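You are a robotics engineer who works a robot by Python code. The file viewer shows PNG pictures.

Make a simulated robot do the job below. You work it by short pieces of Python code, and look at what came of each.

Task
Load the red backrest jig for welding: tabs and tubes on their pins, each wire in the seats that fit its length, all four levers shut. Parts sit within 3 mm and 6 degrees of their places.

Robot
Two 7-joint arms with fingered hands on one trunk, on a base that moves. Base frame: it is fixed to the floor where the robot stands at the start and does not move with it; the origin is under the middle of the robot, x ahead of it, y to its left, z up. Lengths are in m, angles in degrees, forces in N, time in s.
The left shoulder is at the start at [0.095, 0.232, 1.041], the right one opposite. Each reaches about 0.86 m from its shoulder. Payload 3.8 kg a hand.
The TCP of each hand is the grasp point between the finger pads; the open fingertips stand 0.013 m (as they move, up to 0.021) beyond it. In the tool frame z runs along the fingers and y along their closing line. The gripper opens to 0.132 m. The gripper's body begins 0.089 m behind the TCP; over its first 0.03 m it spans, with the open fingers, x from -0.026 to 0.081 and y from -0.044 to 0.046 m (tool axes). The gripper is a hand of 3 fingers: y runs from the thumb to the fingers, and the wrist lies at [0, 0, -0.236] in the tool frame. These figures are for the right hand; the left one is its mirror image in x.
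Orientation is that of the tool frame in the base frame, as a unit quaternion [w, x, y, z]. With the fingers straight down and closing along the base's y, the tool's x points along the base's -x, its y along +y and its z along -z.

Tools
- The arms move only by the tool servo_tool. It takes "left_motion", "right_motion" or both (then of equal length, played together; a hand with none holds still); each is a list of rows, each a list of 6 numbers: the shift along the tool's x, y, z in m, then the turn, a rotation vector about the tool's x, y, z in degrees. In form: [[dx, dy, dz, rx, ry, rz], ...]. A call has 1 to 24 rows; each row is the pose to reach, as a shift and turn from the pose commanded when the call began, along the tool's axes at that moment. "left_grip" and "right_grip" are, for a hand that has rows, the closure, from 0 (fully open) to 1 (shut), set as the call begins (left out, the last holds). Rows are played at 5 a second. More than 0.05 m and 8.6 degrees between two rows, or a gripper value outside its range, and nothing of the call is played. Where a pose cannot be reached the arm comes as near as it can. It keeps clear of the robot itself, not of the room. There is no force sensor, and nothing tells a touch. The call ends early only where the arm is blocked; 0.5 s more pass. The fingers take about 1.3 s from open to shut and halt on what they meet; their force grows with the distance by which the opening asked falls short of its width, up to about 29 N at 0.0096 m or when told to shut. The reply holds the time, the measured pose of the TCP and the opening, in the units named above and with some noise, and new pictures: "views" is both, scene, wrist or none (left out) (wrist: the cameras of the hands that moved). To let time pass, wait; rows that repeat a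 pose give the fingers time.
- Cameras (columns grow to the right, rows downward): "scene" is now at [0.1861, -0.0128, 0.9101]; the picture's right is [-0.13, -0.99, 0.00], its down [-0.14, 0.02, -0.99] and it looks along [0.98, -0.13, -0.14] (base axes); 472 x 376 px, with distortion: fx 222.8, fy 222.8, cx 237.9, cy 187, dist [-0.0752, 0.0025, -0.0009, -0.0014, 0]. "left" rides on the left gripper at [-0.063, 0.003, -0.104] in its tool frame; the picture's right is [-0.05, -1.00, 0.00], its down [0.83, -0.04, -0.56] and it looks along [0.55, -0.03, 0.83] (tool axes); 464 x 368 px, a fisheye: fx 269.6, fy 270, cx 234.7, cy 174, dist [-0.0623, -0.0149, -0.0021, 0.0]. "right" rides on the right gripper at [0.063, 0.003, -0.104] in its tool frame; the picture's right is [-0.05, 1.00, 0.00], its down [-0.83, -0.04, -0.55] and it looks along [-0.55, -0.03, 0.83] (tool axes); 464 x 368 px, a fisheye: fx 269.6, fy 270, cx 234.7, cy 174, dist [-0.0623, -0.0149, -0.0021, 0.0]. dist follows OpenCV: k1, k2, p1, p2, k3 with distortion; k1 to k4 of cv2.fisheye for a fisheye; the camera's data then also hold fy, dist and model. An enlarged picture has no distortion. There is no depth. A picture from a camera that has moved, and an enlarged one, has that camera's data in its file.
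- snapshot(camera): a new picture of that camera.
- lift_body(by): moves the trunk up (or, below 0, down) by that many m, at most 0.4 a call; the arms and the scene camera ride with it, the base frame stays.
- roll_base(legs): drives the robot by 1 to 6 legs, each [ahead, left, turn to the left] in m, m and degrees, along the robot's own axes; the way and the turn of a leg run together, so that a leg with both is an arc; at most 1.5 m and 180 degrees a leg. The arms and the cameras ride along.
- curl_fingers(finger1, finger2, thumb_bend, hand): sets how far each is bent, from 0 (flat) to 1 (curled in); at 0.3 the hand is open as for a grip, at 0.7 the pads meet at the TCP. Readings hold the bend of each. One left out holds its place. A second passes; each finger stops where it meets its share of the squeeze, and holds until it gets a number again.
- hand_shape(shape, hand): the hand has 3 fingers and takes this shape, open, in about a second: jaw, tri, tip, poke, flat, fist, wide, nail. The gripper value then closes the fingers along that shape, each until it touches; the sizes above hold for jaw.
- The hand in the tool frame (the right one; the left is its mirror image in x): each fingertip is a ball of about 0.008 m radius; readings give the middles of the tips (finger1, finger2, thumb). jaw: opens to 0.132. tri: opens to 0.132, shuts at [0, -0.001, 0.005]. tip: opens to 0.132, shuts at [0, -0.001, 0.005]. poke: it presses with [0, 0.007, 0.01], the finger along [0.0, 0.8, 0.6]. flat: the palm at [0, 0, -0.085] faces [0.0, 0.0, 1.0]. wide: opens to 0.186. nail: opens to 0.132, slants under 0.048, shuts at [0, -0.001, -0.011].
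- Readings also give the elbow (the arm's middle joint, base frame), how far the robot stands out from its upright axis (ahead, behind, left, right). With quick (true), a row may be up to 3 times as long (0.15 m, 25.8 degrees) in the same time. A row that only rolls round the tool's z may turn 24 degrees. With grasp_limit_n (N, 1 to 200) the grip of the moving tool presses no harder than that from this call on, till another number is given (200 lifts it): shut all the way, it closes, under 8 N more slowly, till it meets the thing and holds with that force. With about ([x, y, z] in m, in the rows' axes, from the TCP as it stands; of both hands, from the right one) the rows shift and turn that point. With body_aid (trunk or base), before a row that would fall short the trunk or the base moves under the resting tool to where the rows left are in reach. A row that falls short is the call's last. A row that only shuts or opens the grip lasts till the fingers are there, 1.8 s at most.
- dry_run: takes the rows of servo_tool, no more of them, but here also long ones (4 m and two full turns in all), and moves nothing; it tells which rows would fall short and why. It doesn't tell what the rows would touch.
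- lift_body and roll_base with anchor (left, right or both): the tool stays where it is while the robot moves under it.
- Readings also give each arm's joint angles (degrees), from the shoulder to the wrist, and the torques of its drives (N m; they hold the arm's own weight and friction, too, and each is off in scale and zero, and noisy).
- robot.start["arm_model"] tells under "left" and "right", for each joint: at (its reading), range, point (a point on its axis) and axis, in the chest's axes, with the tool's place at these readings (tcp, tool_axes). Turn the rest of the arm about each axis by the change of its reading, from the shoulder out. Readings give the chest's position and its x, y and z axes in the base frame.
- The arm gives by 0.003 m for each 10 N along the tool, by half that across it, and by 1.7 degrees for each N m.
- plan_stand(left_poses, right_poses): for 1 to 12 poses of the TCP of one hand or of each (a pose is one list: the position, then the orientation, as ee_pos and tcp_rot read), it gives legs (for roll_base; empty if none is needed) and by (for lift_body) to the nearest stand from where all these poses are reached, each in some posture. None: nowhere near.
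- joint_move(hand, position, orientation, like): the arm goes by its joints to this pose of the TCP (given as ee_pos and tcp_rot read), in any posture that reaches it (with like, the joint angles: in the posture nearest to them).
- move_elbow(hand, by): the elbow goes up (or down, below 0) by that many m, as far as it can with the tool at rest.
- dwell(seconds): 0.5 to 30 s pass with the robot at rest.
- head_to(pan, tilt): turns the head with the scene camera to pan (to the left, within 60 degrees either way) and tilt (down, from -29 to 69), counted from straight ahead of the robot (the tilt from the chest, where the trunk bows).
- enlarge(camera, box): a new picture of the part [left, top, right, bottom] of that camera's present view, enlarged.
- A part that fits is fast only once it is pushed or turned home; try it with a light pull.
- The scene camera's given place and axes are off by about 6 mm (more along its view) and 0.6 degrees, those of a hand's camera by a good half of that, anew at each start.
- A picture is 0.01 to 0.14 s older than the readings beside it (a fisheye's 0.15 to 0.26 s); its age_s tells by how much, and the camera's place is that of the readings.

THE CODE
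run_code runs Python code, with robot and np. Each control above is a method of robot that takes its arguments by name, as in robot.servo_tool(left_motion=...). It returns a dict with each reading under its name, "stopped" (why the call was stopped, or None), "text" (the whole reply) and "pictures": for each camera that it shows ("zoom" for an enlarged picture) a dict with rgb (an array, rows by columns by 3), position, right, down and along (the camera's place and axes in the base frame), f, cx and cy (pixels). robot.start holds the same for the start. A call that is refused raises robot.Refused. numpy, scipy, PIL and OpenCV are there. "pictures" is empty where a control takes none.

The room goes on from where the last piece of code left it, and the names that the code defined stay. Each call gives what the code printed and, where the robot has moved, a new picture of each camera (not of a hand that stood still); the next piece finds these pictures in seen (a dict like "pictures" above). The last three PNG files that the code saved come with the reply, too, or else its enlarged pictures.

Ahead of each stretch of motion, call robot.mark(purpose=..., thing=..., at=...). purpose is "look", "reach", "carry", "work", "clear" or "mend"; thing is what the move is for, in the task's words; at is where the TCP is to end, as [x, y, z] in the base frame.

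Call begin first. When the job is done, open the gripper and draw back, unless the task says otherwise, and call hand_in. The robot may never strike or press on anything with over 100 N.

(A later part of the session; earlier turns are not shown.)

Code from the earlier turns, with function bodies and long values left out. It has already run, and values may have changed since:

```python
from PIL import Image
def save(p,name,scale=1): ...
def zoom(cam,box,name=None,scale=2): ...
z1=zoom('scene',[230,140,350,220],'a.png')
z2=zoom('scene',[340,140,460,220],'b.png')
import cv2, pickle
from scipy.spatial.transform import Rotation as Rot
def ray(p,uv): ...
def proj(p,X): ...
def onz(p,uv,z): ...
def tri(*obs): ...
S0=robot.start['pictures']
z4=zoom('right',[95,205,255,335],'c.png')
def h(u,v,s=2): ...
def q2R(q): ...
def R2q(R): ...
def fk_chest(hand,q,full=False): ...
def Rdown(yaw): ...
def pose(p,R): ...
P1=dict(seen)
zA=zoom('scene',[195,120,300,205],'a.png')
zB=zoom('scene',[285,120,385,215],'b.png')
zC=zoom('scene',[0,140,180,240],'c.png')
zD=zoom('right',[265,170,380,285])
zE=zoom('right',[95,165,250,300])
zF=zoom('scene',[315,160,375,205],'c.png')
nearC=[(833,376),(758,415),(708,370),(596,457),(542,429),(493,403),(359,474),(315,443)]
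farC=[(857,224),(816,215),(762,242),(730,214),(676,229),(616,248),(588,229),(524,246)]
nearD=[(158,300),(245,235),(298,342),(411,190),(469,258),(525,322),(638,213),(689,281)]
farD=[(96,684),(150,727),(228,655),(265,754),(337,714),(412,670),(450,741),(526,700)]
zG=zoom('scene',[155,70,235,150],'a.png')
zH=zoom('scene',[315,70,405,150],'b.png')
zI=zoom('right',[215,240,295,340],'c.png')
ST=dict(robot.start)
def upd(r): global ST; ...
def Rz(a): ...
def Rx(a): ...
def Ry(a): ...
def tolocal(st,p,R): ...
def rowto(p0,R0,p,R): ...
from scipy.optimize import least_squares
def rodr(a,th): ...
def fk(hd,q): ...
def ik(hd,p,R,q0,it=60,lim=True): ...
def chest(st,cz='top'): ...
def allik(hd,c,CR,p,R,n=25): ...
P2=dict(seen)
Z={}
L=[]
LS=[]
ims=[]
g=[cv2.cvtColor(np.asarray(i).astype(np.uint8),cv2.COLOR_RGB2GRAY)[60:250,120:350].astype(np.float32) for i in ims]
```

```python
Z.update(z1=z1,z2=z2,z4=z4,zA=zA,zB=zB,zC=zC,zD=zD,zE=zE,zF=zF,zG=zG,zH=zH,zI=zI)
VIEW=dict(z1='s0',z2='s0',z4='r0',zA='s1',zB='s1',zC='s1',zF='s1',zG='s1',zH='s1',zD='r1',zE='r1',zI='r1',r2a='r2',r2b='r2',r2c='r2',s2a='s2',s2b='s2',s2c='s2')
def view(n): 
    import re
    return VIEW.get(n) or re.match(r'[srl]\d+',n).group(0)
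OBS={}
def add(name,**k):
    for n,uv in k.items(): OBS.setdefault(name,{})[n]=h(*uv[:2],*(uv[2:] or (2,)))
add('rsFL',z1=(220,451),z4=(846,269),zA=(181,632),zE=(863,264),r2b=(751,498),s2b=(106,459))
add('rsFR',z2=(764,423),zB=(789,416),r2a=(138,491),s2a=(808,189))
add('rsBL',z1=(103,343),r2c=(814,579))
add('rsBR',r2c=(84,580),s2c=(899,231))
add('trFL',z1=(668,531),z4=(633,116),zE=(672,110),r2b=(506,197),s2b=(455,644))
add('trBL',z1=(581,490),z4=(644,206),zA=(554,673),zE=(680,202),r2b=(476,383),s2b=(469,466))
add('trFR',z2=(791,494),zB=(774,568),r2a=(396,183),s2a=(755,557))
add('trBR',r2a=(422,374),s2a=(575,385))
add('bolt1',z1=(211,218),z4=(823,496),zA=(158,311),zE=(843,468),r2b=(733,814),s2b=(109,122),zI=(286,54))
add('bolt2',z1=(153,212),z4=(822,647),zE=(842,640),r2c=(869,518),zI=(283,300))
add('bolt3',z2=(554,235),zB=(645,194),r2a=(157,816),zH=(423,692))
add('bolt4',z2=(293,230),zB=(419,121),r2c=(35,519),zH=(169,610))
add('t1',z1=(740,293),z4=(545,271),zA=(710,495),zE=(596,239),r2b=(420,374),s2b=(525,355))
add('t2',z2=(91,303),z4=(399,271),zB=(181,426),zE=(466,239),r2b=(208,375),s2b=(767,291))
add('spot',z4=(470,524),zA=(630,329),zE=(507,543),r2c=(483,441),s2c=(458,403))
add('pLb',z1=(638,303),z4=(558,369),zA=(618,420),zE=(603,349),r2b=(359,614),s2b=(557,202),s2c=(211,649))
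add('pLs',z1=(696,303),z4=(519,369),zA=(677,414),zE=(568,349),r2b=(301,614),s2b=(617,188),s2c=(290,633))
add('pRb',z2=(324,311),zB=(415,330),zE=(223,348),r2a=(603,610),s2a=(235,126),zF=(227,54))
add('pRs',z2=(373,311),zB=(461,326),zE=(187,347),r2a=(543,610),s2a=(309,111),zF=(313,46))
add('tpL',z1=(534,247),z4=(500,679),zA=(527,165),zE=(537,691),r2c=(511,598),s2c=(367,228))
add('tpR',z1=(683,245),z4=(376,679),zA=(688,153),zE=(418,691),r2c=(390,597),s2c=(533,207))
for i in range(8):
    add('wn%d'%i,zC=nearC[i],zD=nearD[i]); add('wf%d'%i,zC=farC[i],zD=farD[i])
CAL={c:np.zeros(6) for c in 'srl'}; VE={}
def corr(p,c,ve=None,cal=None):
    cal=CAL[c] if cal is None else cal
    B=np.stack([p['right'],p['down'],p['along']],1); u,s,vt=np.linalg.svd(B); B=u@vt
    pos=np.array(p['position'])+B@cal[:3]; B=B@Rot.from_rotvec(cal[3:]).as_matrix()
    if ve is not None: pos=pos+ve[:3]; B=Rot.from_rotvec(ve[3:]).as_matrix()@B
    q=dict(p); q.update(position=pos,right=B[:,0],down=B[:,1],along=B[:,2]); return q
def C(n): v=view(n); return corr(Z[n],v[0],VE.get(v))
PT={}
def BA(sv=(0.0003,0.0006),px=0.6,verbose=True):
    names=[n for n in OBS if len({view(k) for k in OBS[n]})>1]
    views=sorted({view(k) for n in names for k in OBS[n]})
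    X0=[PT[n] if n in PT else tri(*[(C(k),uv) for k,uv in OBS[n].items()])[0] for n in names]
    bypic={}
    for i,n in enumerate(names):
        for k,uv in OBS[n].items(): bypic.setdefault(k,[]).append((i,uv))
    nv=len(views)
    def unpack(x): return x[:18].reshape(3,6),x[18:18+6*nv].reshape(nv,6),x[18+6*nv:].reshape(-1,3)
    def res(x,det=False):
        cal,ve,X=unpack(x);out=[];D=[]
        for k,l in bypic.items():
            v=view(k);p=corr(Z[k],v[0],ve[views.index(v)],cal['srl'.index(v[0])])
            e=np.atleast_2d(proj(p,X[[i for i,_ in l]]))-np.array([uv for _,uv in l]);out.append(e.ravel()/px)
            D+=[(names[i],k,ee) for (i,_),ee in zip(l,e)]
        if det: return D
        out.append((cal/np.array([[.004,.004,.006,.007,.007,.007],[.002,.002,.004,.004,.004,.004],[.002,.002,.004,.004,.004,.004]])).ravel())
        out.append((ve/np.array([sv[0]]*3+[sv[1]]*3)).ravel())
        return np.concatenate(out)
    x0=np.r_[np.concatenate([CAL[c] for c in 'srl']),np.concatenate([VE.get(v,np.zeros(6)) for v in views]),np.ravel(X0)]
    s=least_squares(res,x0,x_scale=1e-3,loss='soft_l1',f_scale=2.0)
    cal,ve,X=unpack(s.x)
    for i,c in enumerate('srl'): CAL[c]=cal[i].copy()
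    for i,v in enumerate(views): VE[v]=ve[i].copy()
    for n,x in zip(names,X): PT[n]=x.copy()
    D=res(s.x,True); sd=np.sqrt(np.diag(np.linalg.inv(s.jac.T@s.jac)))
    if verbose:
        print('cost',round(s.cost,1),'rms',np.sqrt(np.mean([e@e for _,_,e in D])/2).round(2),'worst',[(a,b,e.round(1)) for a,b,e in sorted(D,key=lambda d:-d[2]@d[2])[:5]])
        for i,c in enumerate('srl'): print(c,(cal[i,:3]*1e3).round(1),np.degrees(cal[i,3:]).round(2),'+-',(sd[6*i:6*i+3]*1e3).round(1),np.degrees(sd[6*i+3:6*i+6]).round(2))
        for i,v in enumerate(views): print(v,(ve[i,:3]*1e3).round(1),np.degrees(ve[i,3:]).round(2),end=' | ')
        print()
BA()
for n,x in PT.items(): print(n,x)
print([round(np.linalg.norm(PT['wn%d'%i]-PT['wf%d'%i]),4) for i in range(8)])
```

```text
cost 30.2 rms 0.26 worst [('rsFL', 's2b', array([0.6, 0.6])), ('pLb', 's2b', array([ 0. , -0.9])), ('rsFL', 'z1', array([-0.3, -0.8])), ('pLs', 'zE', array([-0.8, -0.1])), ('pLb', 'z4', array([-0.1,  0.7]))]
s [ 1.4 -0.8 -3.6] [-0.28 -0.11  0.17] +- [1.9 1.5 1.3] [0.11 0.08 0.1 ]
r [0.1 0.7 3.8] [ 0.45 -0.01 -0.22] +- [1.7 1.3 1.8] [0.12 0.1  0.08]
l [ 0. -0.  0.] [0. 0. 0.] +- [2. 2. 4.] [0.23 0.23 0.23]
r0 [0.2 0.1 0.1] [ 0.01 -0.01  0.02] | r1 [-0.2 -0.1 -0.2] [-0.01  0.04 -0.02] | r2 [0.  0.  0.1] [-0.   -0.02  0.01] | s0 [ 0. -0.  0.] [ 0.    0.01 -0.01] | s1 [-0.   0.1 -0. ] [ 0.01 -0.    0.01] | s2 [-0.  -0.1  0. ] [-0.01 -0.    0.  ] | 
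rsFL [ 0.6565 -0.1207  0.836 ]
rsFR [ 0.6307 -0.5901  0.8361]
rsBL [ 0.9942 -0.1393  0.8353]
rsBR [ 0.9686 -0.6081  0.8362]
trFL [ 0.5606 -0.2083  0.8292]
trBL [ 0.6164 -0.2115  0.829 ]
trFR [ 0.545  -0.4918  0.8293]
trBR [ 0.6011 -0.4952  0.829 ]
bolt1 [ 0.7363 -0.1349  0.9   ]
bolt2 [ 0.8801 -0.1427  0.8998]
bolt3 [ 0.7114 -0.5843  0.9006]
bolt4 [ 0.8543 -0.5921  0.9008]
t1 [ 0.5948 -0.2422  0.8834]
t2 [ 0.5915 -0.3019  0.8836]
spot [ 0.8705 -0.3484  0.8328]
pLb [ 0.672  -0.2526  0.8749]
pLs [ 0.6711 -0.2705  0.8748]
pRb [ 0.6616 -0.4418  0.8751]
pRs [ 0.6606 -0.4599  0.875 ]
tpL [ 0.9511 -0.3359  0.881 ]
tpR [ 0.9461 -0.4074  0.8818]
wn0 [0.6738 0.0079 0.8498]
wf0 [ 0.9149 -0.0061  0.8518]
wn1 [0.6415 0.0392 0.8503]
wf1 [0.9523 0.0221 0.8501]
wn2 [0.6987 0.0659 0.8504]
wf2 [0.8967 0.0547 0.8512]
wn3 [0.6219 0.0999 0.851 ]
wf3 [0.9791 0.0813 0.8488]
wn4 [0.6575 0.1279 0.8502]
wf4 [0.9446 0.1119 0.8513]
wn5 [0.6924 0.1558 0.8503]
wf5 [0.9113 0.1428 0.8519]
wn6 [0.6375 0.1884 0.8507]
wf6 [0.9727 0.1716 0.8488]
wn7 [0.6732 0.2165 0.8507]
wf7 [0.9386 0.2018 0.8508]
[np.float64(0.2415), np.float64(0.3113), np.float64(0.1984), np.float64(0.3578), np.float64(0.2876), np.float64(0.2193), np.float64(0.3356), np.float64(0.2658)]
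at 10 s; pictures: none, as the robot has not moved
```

```python
def T(**k):
    X,e=tri(*[(C(n),h(*uv)) for n,uv in k.items()]); return X,e
tB=dict(big=T(s2a=(463,456),r2a=(559,312),zF=(556,385)),small=T(s2a=(542,432),r2a=(498,312),zF=(647,373)),NL=T(s2a=(456,505),r2a=(586,273),zF=(553,420)),NR=T(s2a=(612,456),r2a=(463,273),zF=(738,396)),
 FL=T(s2a=(396,347),r2a=(586,381),zF=(470,250)),FR=T(s2a=(553,305),r2a=(462,381),zF=(654,232)))
tA=dict(big=T(s2a=(233,561),r2a=(744,278),zE=(290,165)),small=T(s2a=(304,576),r2a=(694,270),zE=(266,155)),NL=T(s2a=(220,600),r2a=(770,244),zF=(316,442)),NR=T(s2a=(363,625),r2a=(671,228),zF=(457,531)),
 FL=T(s2a=(217,419),r2a=(733,349),zF=(288,281)),FR=T(s2a=(354,461),r2a=(636,331),zF=(427,372)))
JY=-3.15; RJ=Rz(JY)
for t in (tB,tA):
    o=(t['big'][0]+t['small'][0])/2
    for k,v in t.items(): print(k,v,(RJ.T@(v[0]-o)*1e3).round(1))
A=np.array([v[0] for v in tA.values()]);B=np.array([v[0] for v in tB.values()])
Rr,rs_=Rot.align_vectors(A-A.mean(0),B-B.mean(0)); print(Rr.as_euler('ZYX',degrees=True),rs_)
print('blockR',T(s2a=(221,189),r2a=(634,566)),T(s2a=(362,160),r2a=(517,566)),T(s2a=(170,140),r2a=(637,641)))
print('blockL',T(s2b=(537,249),r2b=(386,572)),T(s2b=(658,221),r2b=(272,572)),T(s2b=(648,181),r2b=(268,644)))
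# camera in tool frame from noisy readings
def camB(p):
    B=np.stack([p['right'],p['down'],p['along']],1); u,s,vt=np.linalg.svd(B); return u@vt
for hd,ee,q,p in [('r',robot.start['right_ee_pos'],robot.start['right_tcp_rot'],S0['right']),('r',[0.2848,-0.1098,1.2465],[0,0,1,0.001],P1['right']),('r',ST['right_ee_pos'],ST['right_tcp_rot'],P2['right']),
  ('l',robot.start['left_ee_pos'],robot.start['left_tcp_rot'],S0['left']),('l',[0.5247,0.2634,1.2119],[0,0.001,1,0.001],P1['left']),('l',ST['left_ee_pos'],ST['left_tcp_rot'],P2['left'])]:
    R=q2R(q); print(hd,R.T@(p['position']-np.array(ee)),(R.T@camB(p)).T.ravel())
Z['r2d']=zoom('right',[165,70,235,112],'a.png')
```

```text
big (array([ 0.5804, -0.4478,  0.8433]), [0.0003, 0.0002, 0.0004]) [ 0.   8.9 -0.1]
small (array([ 0.5794, -0.4657,  0.8434]), [0.0001, 0.0002, 0.0003]) [-0.  -8.9  0.1]
NL (array([ 0.5701, -0.4383,  0.8429]), [0.0002, 0.0001, 0.0001]) [-10.8  17.8  -0.4]
NR (array([ 0.5682, -0.4738,  0.8429]), [0.0003, 0.0002, 0.0002]) [-10.7 -17.7  -0.5]
FL (array([ 0.5952, -0.4394,  0.8625]), [0.0001, 0.0001, 0.0001]) [14.3 18.2 19.1]
FR (array([ 0.5933, -0.4752,  0.8621]), [0.0001, 0.0003, 0.0004]) [ 14.4 -17.7  18.7]
big (array([ 0.573 , -0.3926,  0.8457]), [0.0003, 0.0001, 0.0005]) [-0.2  7.6  4.8]
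small (array([ 0.5725, -0.4078,  0.8362]), [0.0003, 0.0, 0.0003]) [ 0.2 -7.6 -4.8]
NL (array([ 0.5628, -0.384 ,  0.8502]), [0.0004, 0.0002, 0.0004]) [-10.8  15.7   9.2]
NR (array([ 0.5613, -0.4139,  0.831 ]), [0.0002, 0.0003, 0.0005]) [-10.7 -14.3 -10. ]
FL (array([ 0.5874, -0.396 ,  0.866 ]), [0.0003, 0.0001, 0.0003]) [14.4  5.  25.1]
FR (array([ 0.5859, -0.4258,  0.8464]), [0.0002, 0.0006, 0.0005]) [ 14.5 -24.9   5.5]
[-0.3123 -0.8865 32.8964] 0.0008581315713102612
blockR (array([ 0.6505, -0.4321,  0.8682]), [0.0003, 0.0003]) (array([ 0.6496, -0.4675,  0.8664]), [0.0001, 0.0001]) (array([ 0.6771, -0.4346,  0.8652]), [0.0, 0.0])
blockL (array([ 0.663 , -0.2431,  0.8648]), [0.0, 0.0]) (array([ 0.6608, -0.2793,  0.8652]), [0.0005, 0.0005]) (array([ 0.686 , -0.2797,  0.8647]), [0.0005, 0.0005])
r [ 0.0663  0.0024 -0.1042] [-0.0515  0.9987  0.0009 -0.8299 -0.0423 -0.5563 -0.5555 -0.0295  0.831 ]
r [ 0.0647  0.0029 -0.104 ] [-0.0515  0.9987 -0.0001 -0.8296 -0.0429 -0.5567 -0.556  -0.0286  0.8307]
r [ 0.0654  0.0019 -0.1053] [-0.0521  0.9986  0.0004 -0.8304 -0.0431 -0.5554 -0.5547 -0.0293  0.8316]
l [-0.0619  0.0048 -0.103 ] [-0.0527 -0.9986 -0.0013  0.8299 -0.0431 -0.5562  0.5554 -0.0304  0.831 ]
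l [-0.0622  0.0013 -0.1044] [-0.0519 -0.9987  0.0001  0.8309 -0.0433 -0.5547  0.554  -0.0287  0.8321]
l [-0.0629  0.0033 -0.1044] [-0.052  -0.9986  0.0002  0.8311 -0.0434 -0.5545  0.5537 -0.0287  0.8322]
at 10 s; pictures: a.png
```

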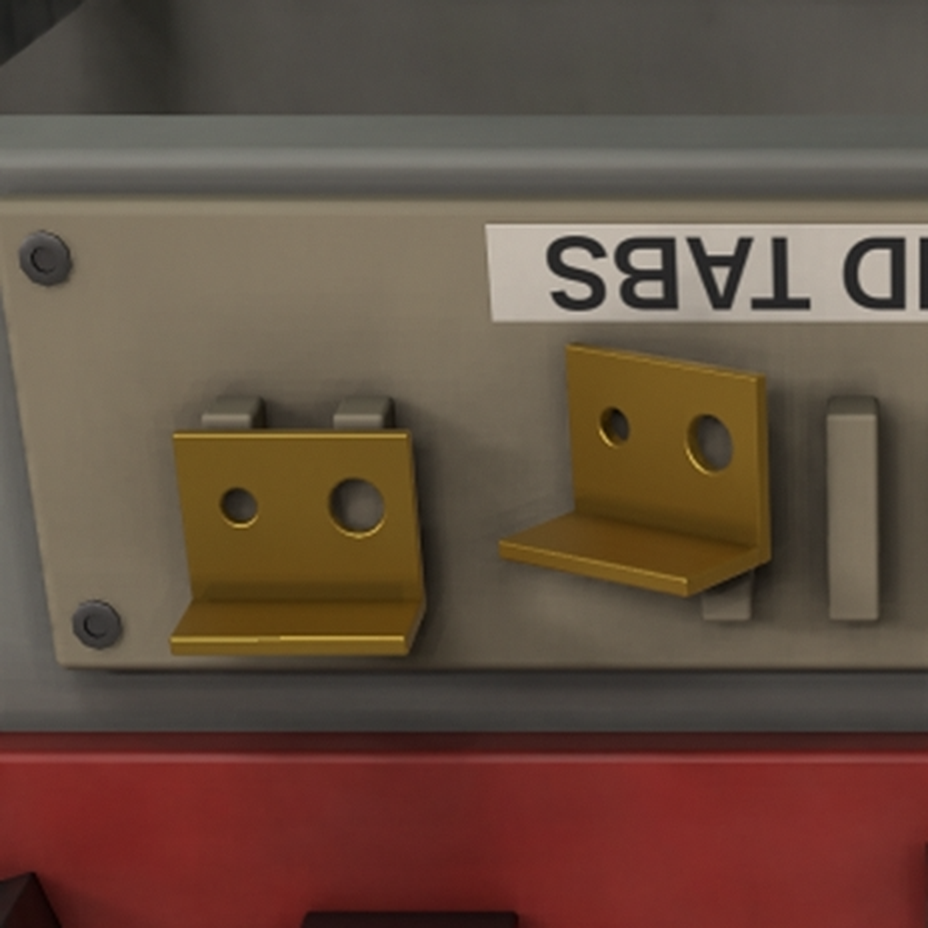

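```python
from PIL import ImageDraw
# given camera pose in the tool frame (mean of readings)
def orth(M): u,s,vt=np.linalg.svd(M); return u@vt
MNT={'right':(np.array([0.0655,0.0024,-0.1045]),orth(np.array([[-0.0517,0.9987,0.0004],[-0.8300,-0.0428,-0.5561],[-0.5554,-0.0291,0.8311]]).T)),
     'left':(np.array([-0.0623,0.0031,-0.1039]),orth(np.array([[-0.0522,-0.9986,-0.0003],[0.8306,-0.0433,-0.5551],[0.5544,-0.0293,0.8318]]).T))}
def toolpose(hd,p=None):
    p=p or robot.snapshot(camera=hd)['pictures'][hd]
    t,M=MNT[hd]; R=camB(p)@M.T; return np.array(p['position'])-R@t,R
def overlay(p,lines=(),pts=(),name='a.png',s=2,balls=(),gamma=1.0):
    rgb=np.asarray(p['rgb']).astype(np.float32)
    if gamma!=1: rgb=255*(rgb/255)**gamma
    im=Image.fromarray(rgb.astype(np.uint8)); im=im.resize((im.width*s,im.height*s),Image.BICUBIC); d=ImageDraw.Draw(im)
    f=lambda u:(np.array(u)+.5)*s-.5
    for l in lines:
        col='lime'
        if isinstance(l,tuple): l,col=l
        u=f(np.atleast_2d(proj(p,l))); d.line([tuple(x) for x in u],fill=col,width=1)
    for x in pts:
        u=f(proj(p,x)); d.line([u[0]-5,u[1],u[0]+5,u[1]],fill='cyan'); d.line([u[0],u[1]-5,u[0],u[1]+5],fill='cyan')
    for c,r in balls:
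        v=c-p['position']; D=np.linalg.norm(v); v=v/D; a=np.cross(v,[0.3,0.2,1]);a/=np.linalg.norm(a);b=np.cross(v,a)
        u=f(proj(p,[c+r*(np.cos(t)*a+np.sin(t)*b) for t in np.linspace(0,2*np.pi,40)])); d.line([tuple(x) for x in u],fill='yellow')
    if name: im.save(name)
    return im
p0,R0=toolpose('right'); print(p0,R0)
tips=[p0+R0@np.array(t) for t in ST['right_fingertips']]
za=zoom('right',[55,135,135,215]); zb=zoom('right',[350,110,440,200])
overlay(corr(za,'r'),balls=[(t,0.008) for t in tips],name='a.png'); overlay(corr(zb,'r'),balls=[(t,0.008) for t in tips],name='b.png');
```

```text
[ 0.5056 -0.3548  1.2464] [[-1.      0.0065 -0.0008]
 [ 0.0065  1.      0.002 ]
 [ 0.0008  0.002  -1.    ]]
at 10 s; pictures: a.png, b.png
```

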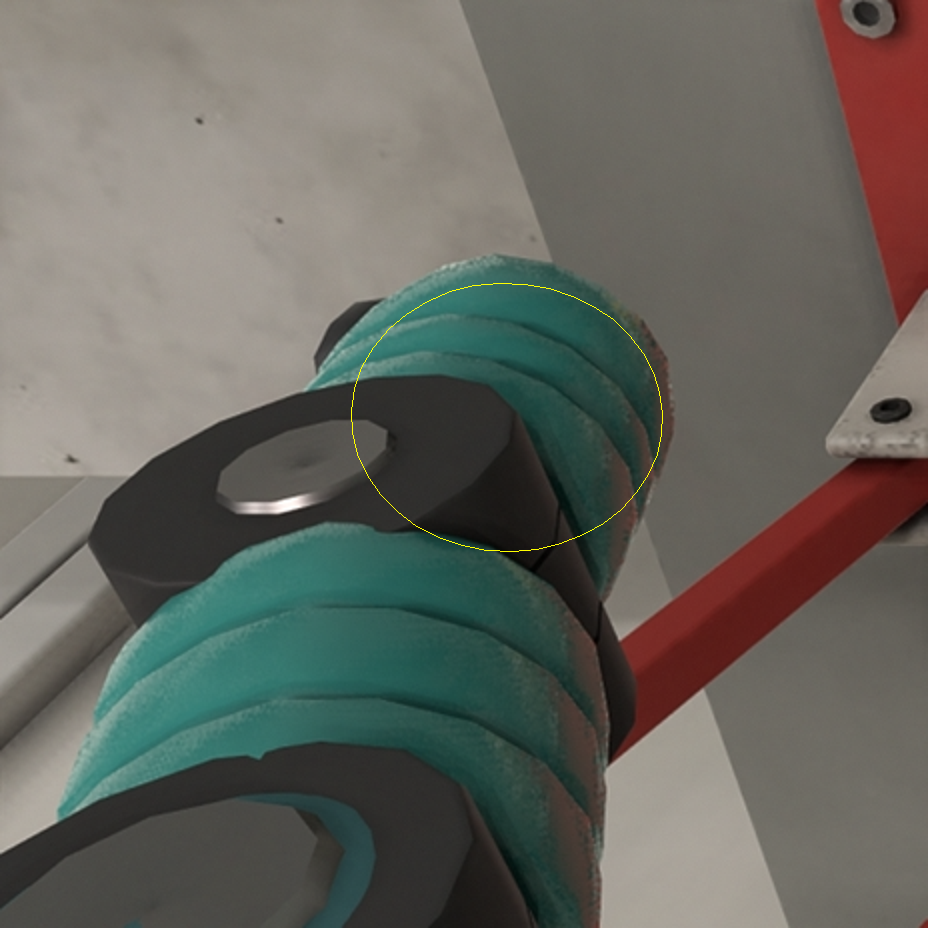

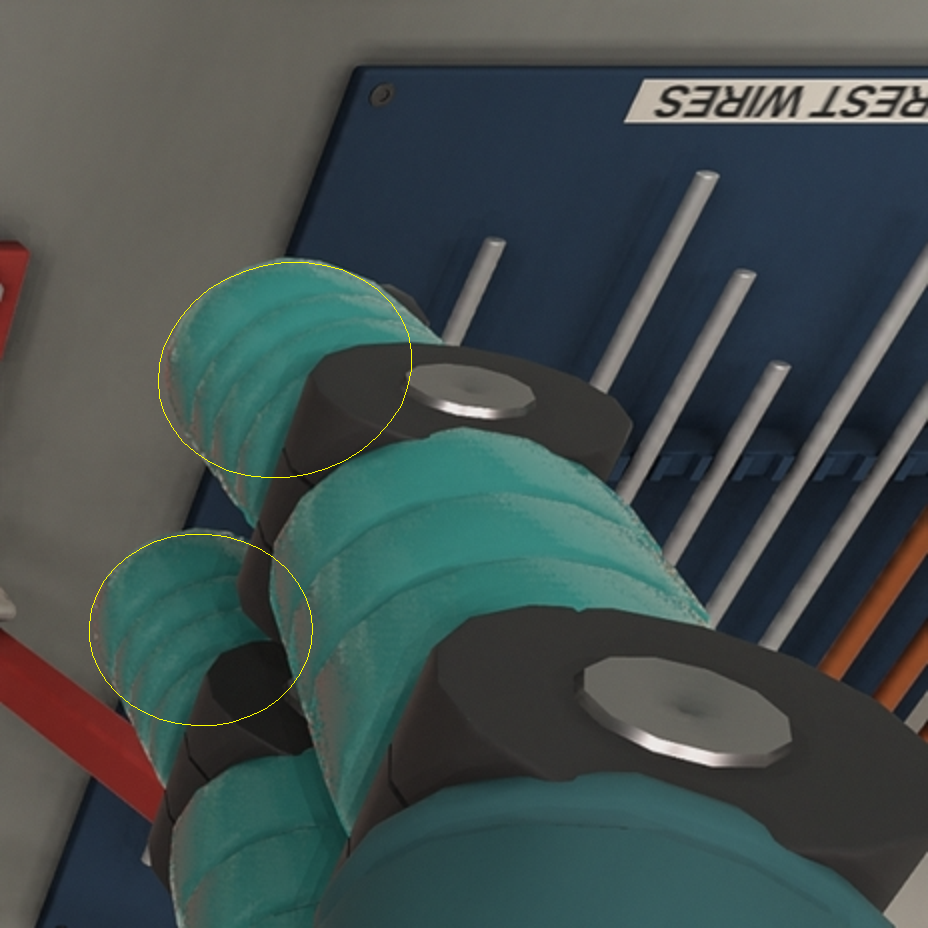

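```python
# jig frame: origin = mean of the four plate screws at z 0
JO=np.mean([PT[k] for k in('rsFL','rsFR','rsBL','rsBR')],0); JO[2]=0
def toJ(p): return (np.array(p)-JO)@RJ
def frJ(p): return JO+np.array(p)@RJ.T
print(JO)
for k in PT: print(k,(toJ(PT[k])*1e3).round(1),end='; ')
print()
for nm,x in dict(barN=T(zG=(430,173),zI=(446,418)),knobtip=T(zG=(243,428),zI=(578,342)),knobtip2=T(zG=(250,370),zI=(540,582)),levtop=T(zG=(350,165),zI=(488,542))).items(): print(nm,x,(toJ(x[0])*1e3).round(1))
```

```text
[ 0.8125 -0.3645  0.    ]
rsFL [-169.2  234.9  836. ]; rsFR [-169.1 -235.2  836.1]; rsBL [169.1 234.9 835.3]; rsBR [ 169.3 -234.6  836.2]; trFL [-260.1  142.1  829.2]; trBL [-204.3  142.   829. ]; trFR [-260.1 -141.8  829.3]; trBR [-204. -142.  829.]; bolt1 [-88.7 225.1 900. ]; bolt2 [ 55.3 225.2 899.8]; bolt3 [ -88.9 -225.   900.6]; bolt4 [  54.3 -224.9  900.8]; t1 [-224.1  110.2  883.4]; t2 [-224.1   50.4  883.6]; spot [ 57.   19.3 832.8]; pLb [-146.4  104.1  874.9]; pLs [-146.3   86.1  874.8]; pRb [-146.4  -85.4  875.1]; pRs [-146.5 -103.6  875. ]; tpL [136.8  36.2 881. ]; tpR [135.7 -35.5 881.8]; wn0 [-158.9  364.2  849.8]; wf0 [ 82.5 363.6 851.8]; wn1 [-193.   393.7  850.3]; wf1 [118.3 393.7 850.1]; wn2 [-137.3  423.5  850.4]; wf2 [ 61.1 423.2 851.2]; wn3 [-215.9  453.3  851. ]; wf3 [141.8 454.3 848.8]; wn4 [-181.9  483.2  850.2]; wf4 [105.7 483.  851.3]; wn5 [-148.6  512.9  850.3]; wf5 [ 70.7 512.  851.9]; wn6 [-205.1  542.5  850.7]; wf6 [130.5 544.1 848.8]; wn7 [-171.1  572.5  850.7]; wf7 [ 94.7 572.4 850.8]; 
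barN (array([ 0.6998, -0.0889,  1.0598]), [0.0002, 0.0002]) [-127.7  269.  1059.8]
knobtip (array([ 0.7598, -0.043 ,  0.9997]), [0.0001, 0.0001]) [-70.4 318.2 999.7]
knobtip2 (array([ 0.9034, -0.051 ,  1.0001]), [0.0005, 0.0005]) [  73.5  318.  1000.1]
levtop (array([ 0.7613, -0.0768,  1.0609]), [0.0, 0.0]) [ -67.   284.5 1060.9]
at 10 s; pictures: none, as the robot has not moved
```

```python
from scipy.interpolate import CubicSpline, PchipInterpolator
from scipy.spatial.transform import Slerp
def RD(yaw,rx=0,ry=0): return RJ@Rx(rx)@Ry(ry)@Rdown(yaw)   # in jig axes
CMD={'right':toolpose('right'),'left':toolpose('left')}
def path(p0,R0,wps,step=0.035,ang=7.0,minrows=2,ease=True):
    """wps: list of (p,R); returns list of poses, eased at both ends"""
    Ps=[np.array(p0)]+[np.array(w[0],float) for w in wps]; Rs=[R0]+[w[1] for w in wps]
    seg=[max(np.linalg.norm(Ps[i+1]-Ps[i])/step,np.degrees(Rot.from_matrix(Rs[i].T@Rs[i+1]).magnitude())/ang,1e-3) for i in range(len(wps))]
    s=np.r_[0,np.cumsum(seg)]; f=PchipInterpolator(s,np.array(Ps)) if len(wps)>1 else (lambda t:Ps[0]+(Ps[1]-Ps[0])*t/s[-1])
    sl=Slerp(s,Rot.from_matrix(np.array(Rs)))
    for n in range(max(minrows,int(np.ceil(s[-1]))+(1 if ease else 0)),200):
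        w=np.ones(n)
        if ease and n>=3: w[0]=0.55;w[-1]=0.45
        t=np.minimum(np.cumsum(w)/w.sum()*s[-1],s[-1])
        out=[(np.array(f(x)),sl(x).as_matrix()) for x in t]
        pp=[(Ps[0],R0)]+out
        if all(np.linalg.norm(a[0]-b[0])<0.049 and np.degrees(Rot.from_matrix(a[1].T@b[1]).magnitude())<8.5 for a,b in zip(pp,pp[1:])): return out
# obstacles as capsules in jig frame
def levers(open_=(1,1,1,1)):
    o=[]
    for k,(sx,sy) in enumerate([(-1,1),(1,1),(-1,-1),(1,-1)]):
        if not open_[k]: continue
        x=0.072*sx
        o+=[([x,sy*0.225,0.83],[x,sy*0.225,0.905],0.022),([x,sy*0.225,0.90],[x,sy*0.285,1.06],0.011),([x-0.058,sy*0.269,1.06],[x+0.058,sy*0.269,1.06],0.011),([x,sy*0.27,1.017],[x,sy*0.312,1.002],0.012)]
    return [(frJ(a),frJ(b),r) for a,b,r in o]
OBST=levers()
def segd(a,b,c,d):
    t=np.linspace(0,1,25)[:,None];P=a+(b-a)*t;v=d-c;u=np.clip((P-c)@v/(v@v+1e-12),0,1)[:,None]
    return np.linalg.norm(P-c-u*v,axis=1).min()
def handcaps(hd,p,R):
    sx=1 if hd=='right' else -1; f=lambda *v:p+R@np.array(v)
    return [(f(0,0,-0.11),f(0,0,-0.236),0.052),(f(0.03*sx,0,-0.11),f(0.063*sx,0,-0.11),0.03),(f(0,0,-0.02),f(0,0,-0.09),0.045)]
def clear(caps): return min(segd(a,b,c,d)-r-r2 for a,b,r in caps for c,d,r2 in OBST) if OBST else 1
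def chestnow(): return np.array(ST['chest position']),orth(np.array(ST['chest axes']).T)
def armcaps(hd,q):
    c,CR=chestnow();P,R,pts,_=fk(hd,q);w=c+pts@CR.T
    return [(w[1],w[3],0.06),(w[3],w[5],0.055)],w[3]
def predict(hd,poses,q=None,show=True):
    q=np.array(ST[hd+'_joint angles'] if q is None else q,float);c,CR=chestnow();o=[]
    for p,R in poses:
        q,e=ik(hd,CR.T@(p-c),CR.T@R,q);caps,el=armcaps(hd,q);o.append((e,clear(caps),clear(handcaps(hd,p,R))))
    o=np.array(o)
    if show: print('pred err %.4f armclear %.3f handclear %.3f'%(o[:,0].max(),o[:,1].min(),o[:,2].min()),'q',q.round(0),'elbowJ',toJ(el).round(3))
    return q
def status(hd):
    p,R=toolpose(hd); pc,Rc=CMD[hd]; caps,el=armcaps(hd,ST[hd+'_joint angles'])
    print(hd,'J mm',(toJ(p)*1e3).round(1),'err mm',((p-pc)@RJ*1e3).round(1),'deg',(np.degrees(Rot.from_matrix(R@Rc.T).as_rotvec())@RJ).round(2),'open',ST[hd+'_opening'],'q',ST[hd+'_joint angles'],'elbowJ',toJ(ST[hd+'_elbow']).round(3),'armclear %.3f'%clear(caps),'t',ST['clock'])
    return p,R
def dry(hd,poses):
    p0,R0=CMD[hd]; t=robot.dry_run(**{hd+'_motion':[rowto(p0,R0,p,R) for p,R in poses[:24]]})['text']; print(len(poses),'rows:',t.split('\n')[0]); return 'short' not in t
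def play(hd,poses,grip=None,**kw):
    for i in range(0,len(poses),24):
        ch=poses[i:i+24];p0,R0=CMD[hd];a={hd+'_motion':[rowto(p0,R0,p,R) for p,R in ch]}
        if grip is not None: a[hd+'_grip']=grip
        r=upd(robot.servo_tool(**a,**kw)); CMD[hd]=ch[-1]
        extra=[l for l in r['text'].split('\n') if not l.startswith(('left_','right_','clock','trunk travel','robot x','stands out','chest','head pan'))]
        if extra: print(extra)
        if r['stopped']: print('STOPPED',r['stopped']); CMD[hd]=toolpose(hd); status(hd); raise RuntimeError('stopped')
    return status(hd)
def plan(hd,wps,**k): return path(*CMD[hd],wps,**k)
oB=toJ((tB['big'][0]+tB['small'][0])/2); oA=toJ((tA['big'][0]+tA['small'][0])/2); print(oB,oA)
gB=oB+np.array([0.0155,0,0.0135+0.0057])
ps=plan('right',[(frJ(gB+[-0.005,-0.005,0.13]),RD(-75)),(frJ(gB+[0,0,0.035]),RD(-90))])
dry('right',ps); predict('right',ps)
```

```text
[-0.2272 -0.1049  0.8434] [-0.2374 -0.0488  0.8409]
15 rows: every row is in reach
pred err 0.0000 armclear 0.100 handclear 0.118 q [ 75.  69. -71. 123.  84. -82.  73.] elbowJ [-0.326 -0.377  1.178]
at 10 s; pictures: scene
```

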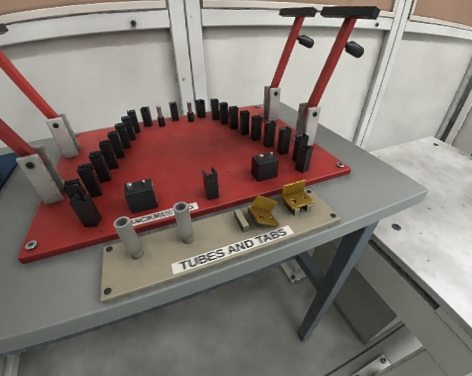

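```python
robot.mark(purpose='reach',thing='tab (level one)',at=list(frJ(gB)))
p,R=play('right',ps,grip=0.88)
print(ST['right_fingertips'],ST['right_bend'],ST['right_ee_pos'],p)
Z['r3a']=zoom('right',[150,90,320,260],'a.png')
Z['s3a']=zoom('scene',[228,110,358,230],'b.png')
Z['r3']=robot.snapshot(camera='right')['pictures']['right']; save(Z['r3'],'c.png',2)
```

```text
["right joints allow a turn about the tool's z of: [100.0, -240.0]"]
right J mm [-211.3 -109.1  896.8] err mm [ 0.4 -4.2 -0.8] deg [-0.06  0.24  0.03] open 0.0158 q [84.5, 70.3, -82.5, 122.2, 87.0, -75.4, 72.9] elbowJ [-0.322 -0.372  1.212] armclear 0.106 t 13.7
[[0.0115, 0.0162, 0.0054], [-0.0114, 0.0165, 0.0051], [0.0001, -0.0164, 0.0037]] [0.65, 0.65, 0.65] [0.5953, -0.4572, 0.8973] [ 0.5956 -0.4619  0.8968]
at 14 s; pictures: scene, right, a.png, b.png, c.png
```

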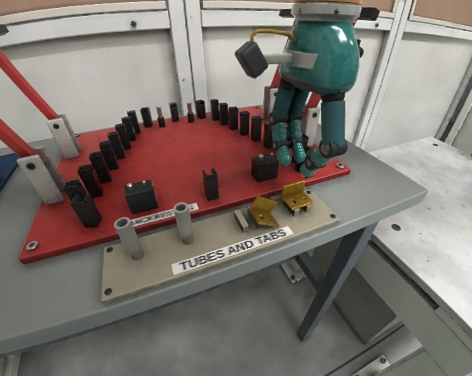

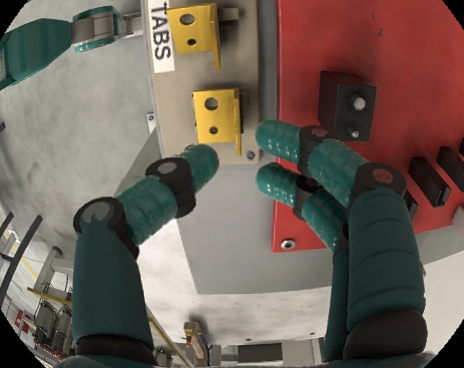

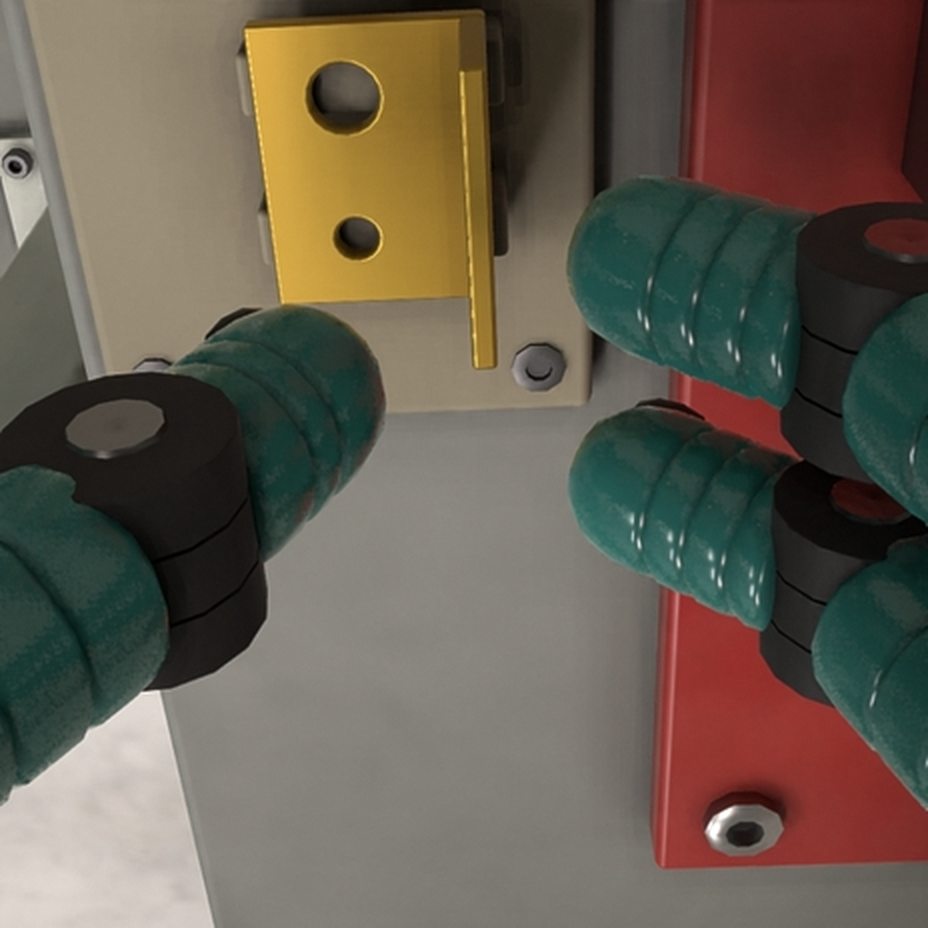

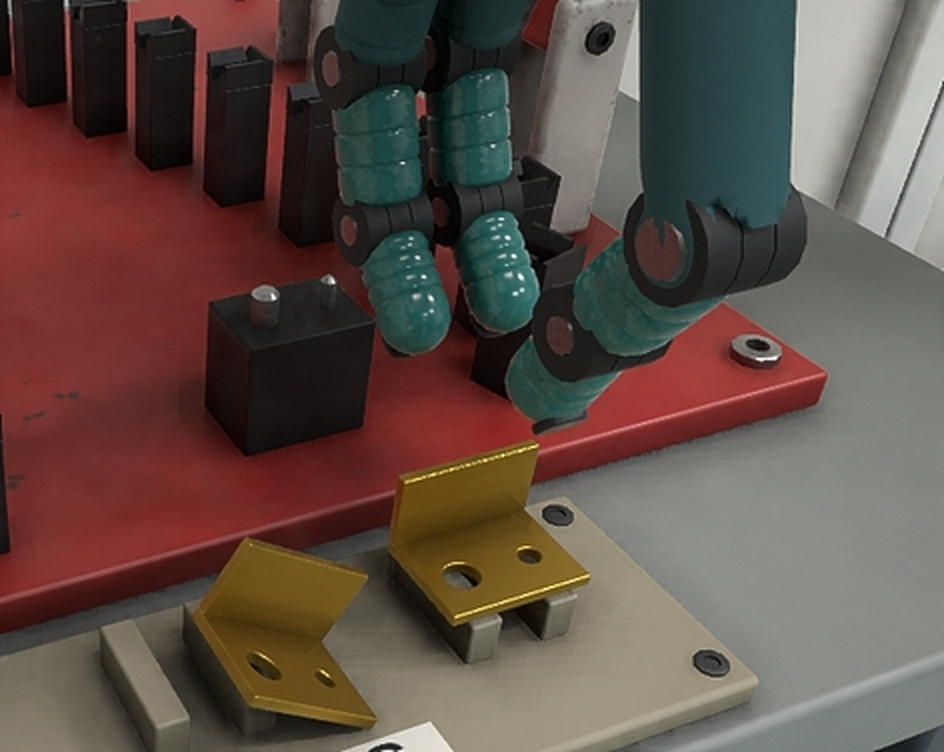

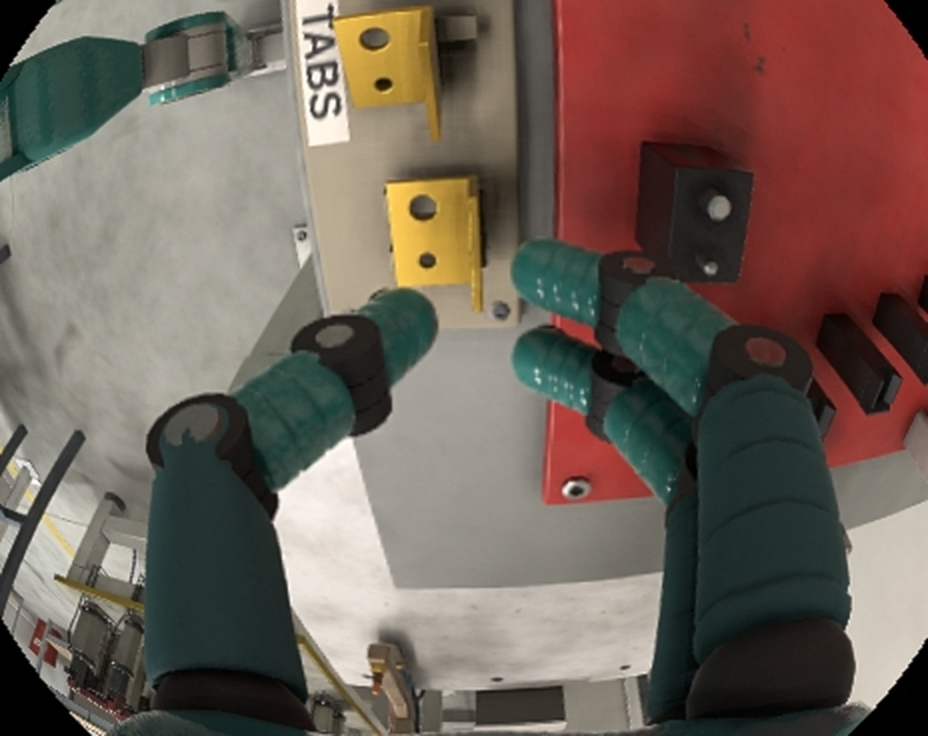

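```python
add('tBbig',s2a=(463,456),r2a=(559,312),zF=(556,385),r3a=(345,98),s3a=(461,575))
add('tBsm',s2a=(542,432),r2a=(498,312),zF=(647,373),r3a=(358,238),s3a=(529,555))
add('tAbig',s2a=(233,561),r2a=(744,278),zE=(290,165),r3=(375,38),s3a=(263,667))
add('tAsm',s2a=(304,576),r2a=(694,270),zE=(266,155),r3=(384,84),s3a=(325,678))
add('trBR',r3a=(539,367),s3a=(558,514)); add('rsFR',r3a=(745,830),s3a=(757,345)); add('trFR',s3a=(711,662)); add('bolt3',s3a=(599,38))
add('pRb',r3=(719,207),s3a=(264,292)); add('pRs',r3=(710,268),s3a=(328,279))
for n in ['tBbig','tBsm','tAbig','tAsm','trBR','rsFR','pRb','pRs']:
    k='r3a' if 'r3a' in OBS[n] else 'r3'
    X=PT.get(n); 
    if X is None: X={'tBbig':tB['big'],'tBsm':tB['small'],'tAbig':tA['big'],'tAsm':tA['small']}[n][0]
    print(n,(onz(C(k),OBS[n][k],X[2])-X)*1e3)
print(Z['r3']['position'],Z['s3a']['position'],ST['chest position'],ST['right_tcp_rot'])
tips=[p+R@np.array(t) for t in ST['right_fingertips']]; tips2=[np.array(ST['right_ee_pos'])+R@np.array(t) for t in ST['right_fingertips']]
overlay(C('s3a'),balls=[(t,0.008) for t in tips],pts=tips2,name='a.png'); overlay(C('r3a'),balls=[(t,0.008) for t in tips],pts=tips2,name='b.png');
```

```text
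tBbig [ 1.3012 -1.502   0.    ]
tBsm [ 1.2495 -1.3015  0.    ]
tAbig [ 1.7325 -1.7909  0.    ]
tAsm [ 1.3579 -1.6609  0.    ]
trBR [ 0.6357 -0.6223  0.    ]
rsFR [0.2383 1.7663 0.    ]
pRb [-0.4551 -1.0663  0.    ]
pRs [-0.5286 -0.6906  0.    ]
[ 0.602  -0.3965  1.0012] [ 0.4114 -0.2834  1.0441] [0.2084, -0.2442, 1.1786] [0.0, 0.726, 0.688, -0.002]
at 14 s; pictures: a.png, b.png
```

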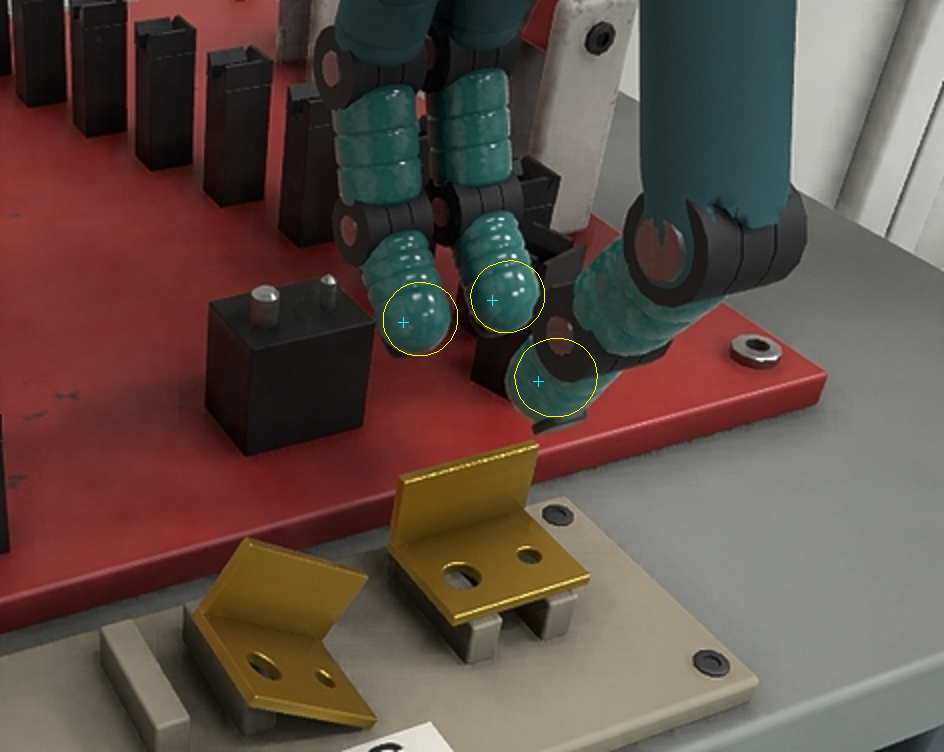

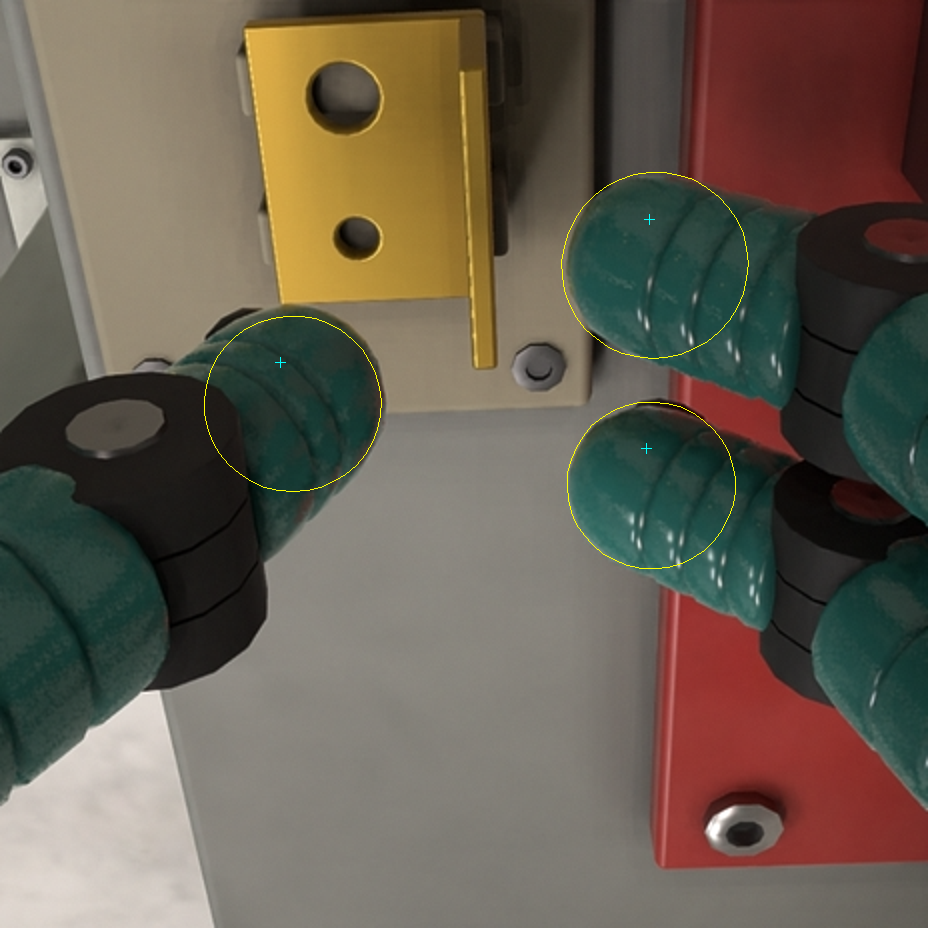

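```python
BA()
for k in ['tBbig','tBsm','tAbig','tAsm','pRb','pRs','pLb','pLs','rsFR','rsFL','rsBL','rsBR']: print(k,(toJ(PT[k])*1e3).round(1),end='; ')
overlay(C('s3a'),balls=[(t,0.008) for t in tips],name='a.png'); overlay(C('r3a'),balls=[(t,0.008) for t in tips],name='b.png');
```

```text
cost 46.4 rms 0.28 worst [('rsFL', 'z1', array([-0.4, -1. ])), ('rsFR', 'r3a', array([0.1, 1. ])), ('rsFL', 's2b', array([0.7, 0.7])), ('pLb', 's2b', array([ 0. , -0.9])), ('pLs', 'zE', array([-0.8, -0.1]))]
s [ 2.5 -1.9 -4.6] [-0.28 -0.18  0.28] +- [0.6 1.1 0.9] [0.09 0.07 0.07]
r [-1.2  1.2  1.5] [ 0.43  0.07 -0.18] +- [0.6 0.9 1.3] [0.1  0.08 0.07]
l [ 0.  0. -0.] [ 0. -0.  0.] +- [2. 2. 4.] [0.23 0.23 0.23]
r0 [ 0.1  0.2 -0. ] [0.02 0.   0.03] | r1 [-0.2 -0.1 -0.3] [-0.    0.05 -0.03] | r2 [ 0.2 -0.2 -0.1] [-0.03 -0.02  0.  ] | r3 [0.1 0.1 0.6] [-0.02 -0.01 -0.  ] | s0 [-0.   0.2  0.2] [ 0.01 -0.01 -0.02] | s1 [-0.   0.2  0. ] [ 0.02 -0.01  0.01] | s2 [-0.1 -0.2 -0.2] [-0.01  0.02  0.02] | s3 [-0.  -0.2 -0. ] [ 0.    0.   -0.01] | 
tBbig [-226.9  -97.2  843.6]; tBsm [-227.  -115.2  843.7]; tAbig [-237.2  -42.   845.9]; tAsm [-237.1  -57.3  836.3]; pRb [-146.3  -86.4  875.7]; pRs [-146.3 -104.5  875.6]; pLb [-146.4  103.5  876. ]; pLs [-146.3   85.5  875.8]; rsFR [-168.9 -236.4  836.2]; rsFL [-169.3  234.7  837.4]; rsBL [169.9 234.8 836.7]; rsBR [ 170.7 -236.1  836.5];
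at 14 s; pictures: a.png, b.png
```

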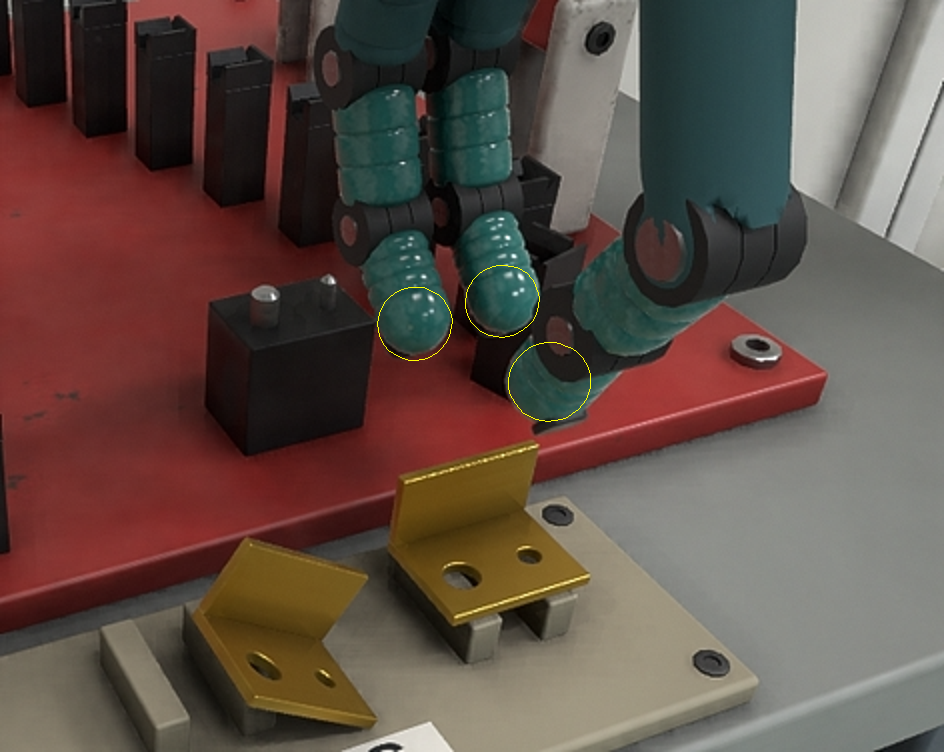

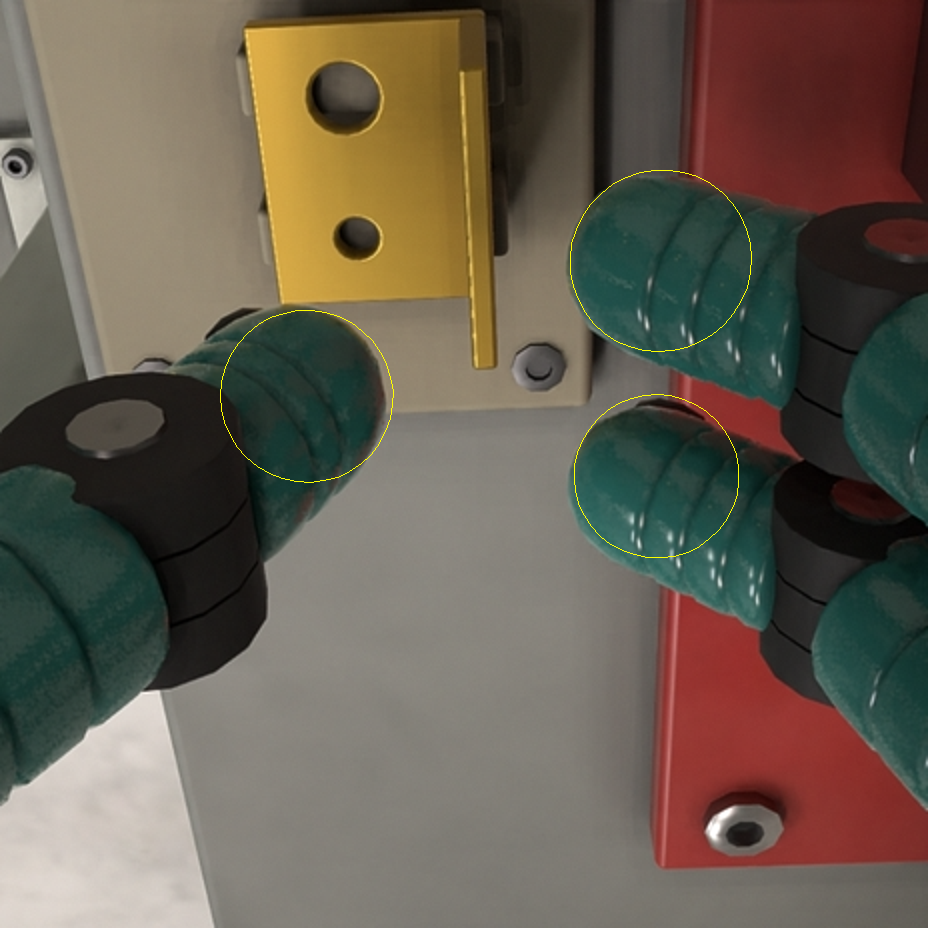

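```python
LOG=[]
_status=status
def status(hd):
    p,R=_status(hd); LOG.append(dict(hd=hd,p=p,R=R,q=list(ST[hd+'_joint angles']),ee=list(ST[hd+'_ee_pos']),rot=list(ST[hd+'_tcp_rot']),chest=chestnow(),tq=list(ST[hd+'_joint torques']))); return p,R
def sync(hd): CMD[hd]=toolpose(hd)
def go(hd,wps,grip=None,check=True,kw={},**k):
    sync(hd); ps=plan(hd,[(frJ(p),R) for p,R in wps],**k)
    if check:
        ok=dry(hd,ps); predict(hd,ps)
        if not ok: raise RuntimeError('dry run falls short')
    return play(hd,ps,grip=grip,**kw)
def grip(hd,g,lim=None,n=1):
    a={hd+'_motion':[[0.]*6]*n,hd+'_grip':g}
    if lim: a['grasp_limit_n']=lim
    r=upd(robot.servo_tool(**a)); print('open',r[hd+'_opening'],r[hd+'_fingertips'],r['stopped'])
oB=toJ((PT['tBbig']+PT['tBsm'])/2); oA=toJ((PT['tAbig']+PT['tAsm'])/2)
gB=oB+np.array([0.0155-0.0002,0,0.017])
go('right',[(gB+[0,0,0.018],RD(-90,ry=-3)),(gB,RD(-90,ry=-3))],step=0.012); print(gB)
Z['r4a']=zoom('right',[170,110,300,240],'a.png'); Z['s4a']=zoom('scene',[250,150,340,225],'b.png')
```

```text
5 rows: every row is in reach
pred err 0.0002 armclear 0.096 handclear 0.115 q [ 81.  69. -85. 123.  78. -71.  77.] elbowJ [-0.322 -0.372  1.192]
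["right joints allow a turn about the tool's z of: [90.0, -250.0]"]
right J mm [-212.6 -104.9  860.8] err mm [-0.9  1.3  0.2] deg [ 0.2  -0.27  0.12] open 0.0158 q [80.4, 68.6, -84.4, 123.6, 77.3, -71.9, 77.3] elbowJ [-0.323 -0.369  1.19 ] armclear 0.097 t 15.0
[-0.2116 -0.1062  0.8606]
at 15 s; pictures: scene, right, a.png, b.png
```

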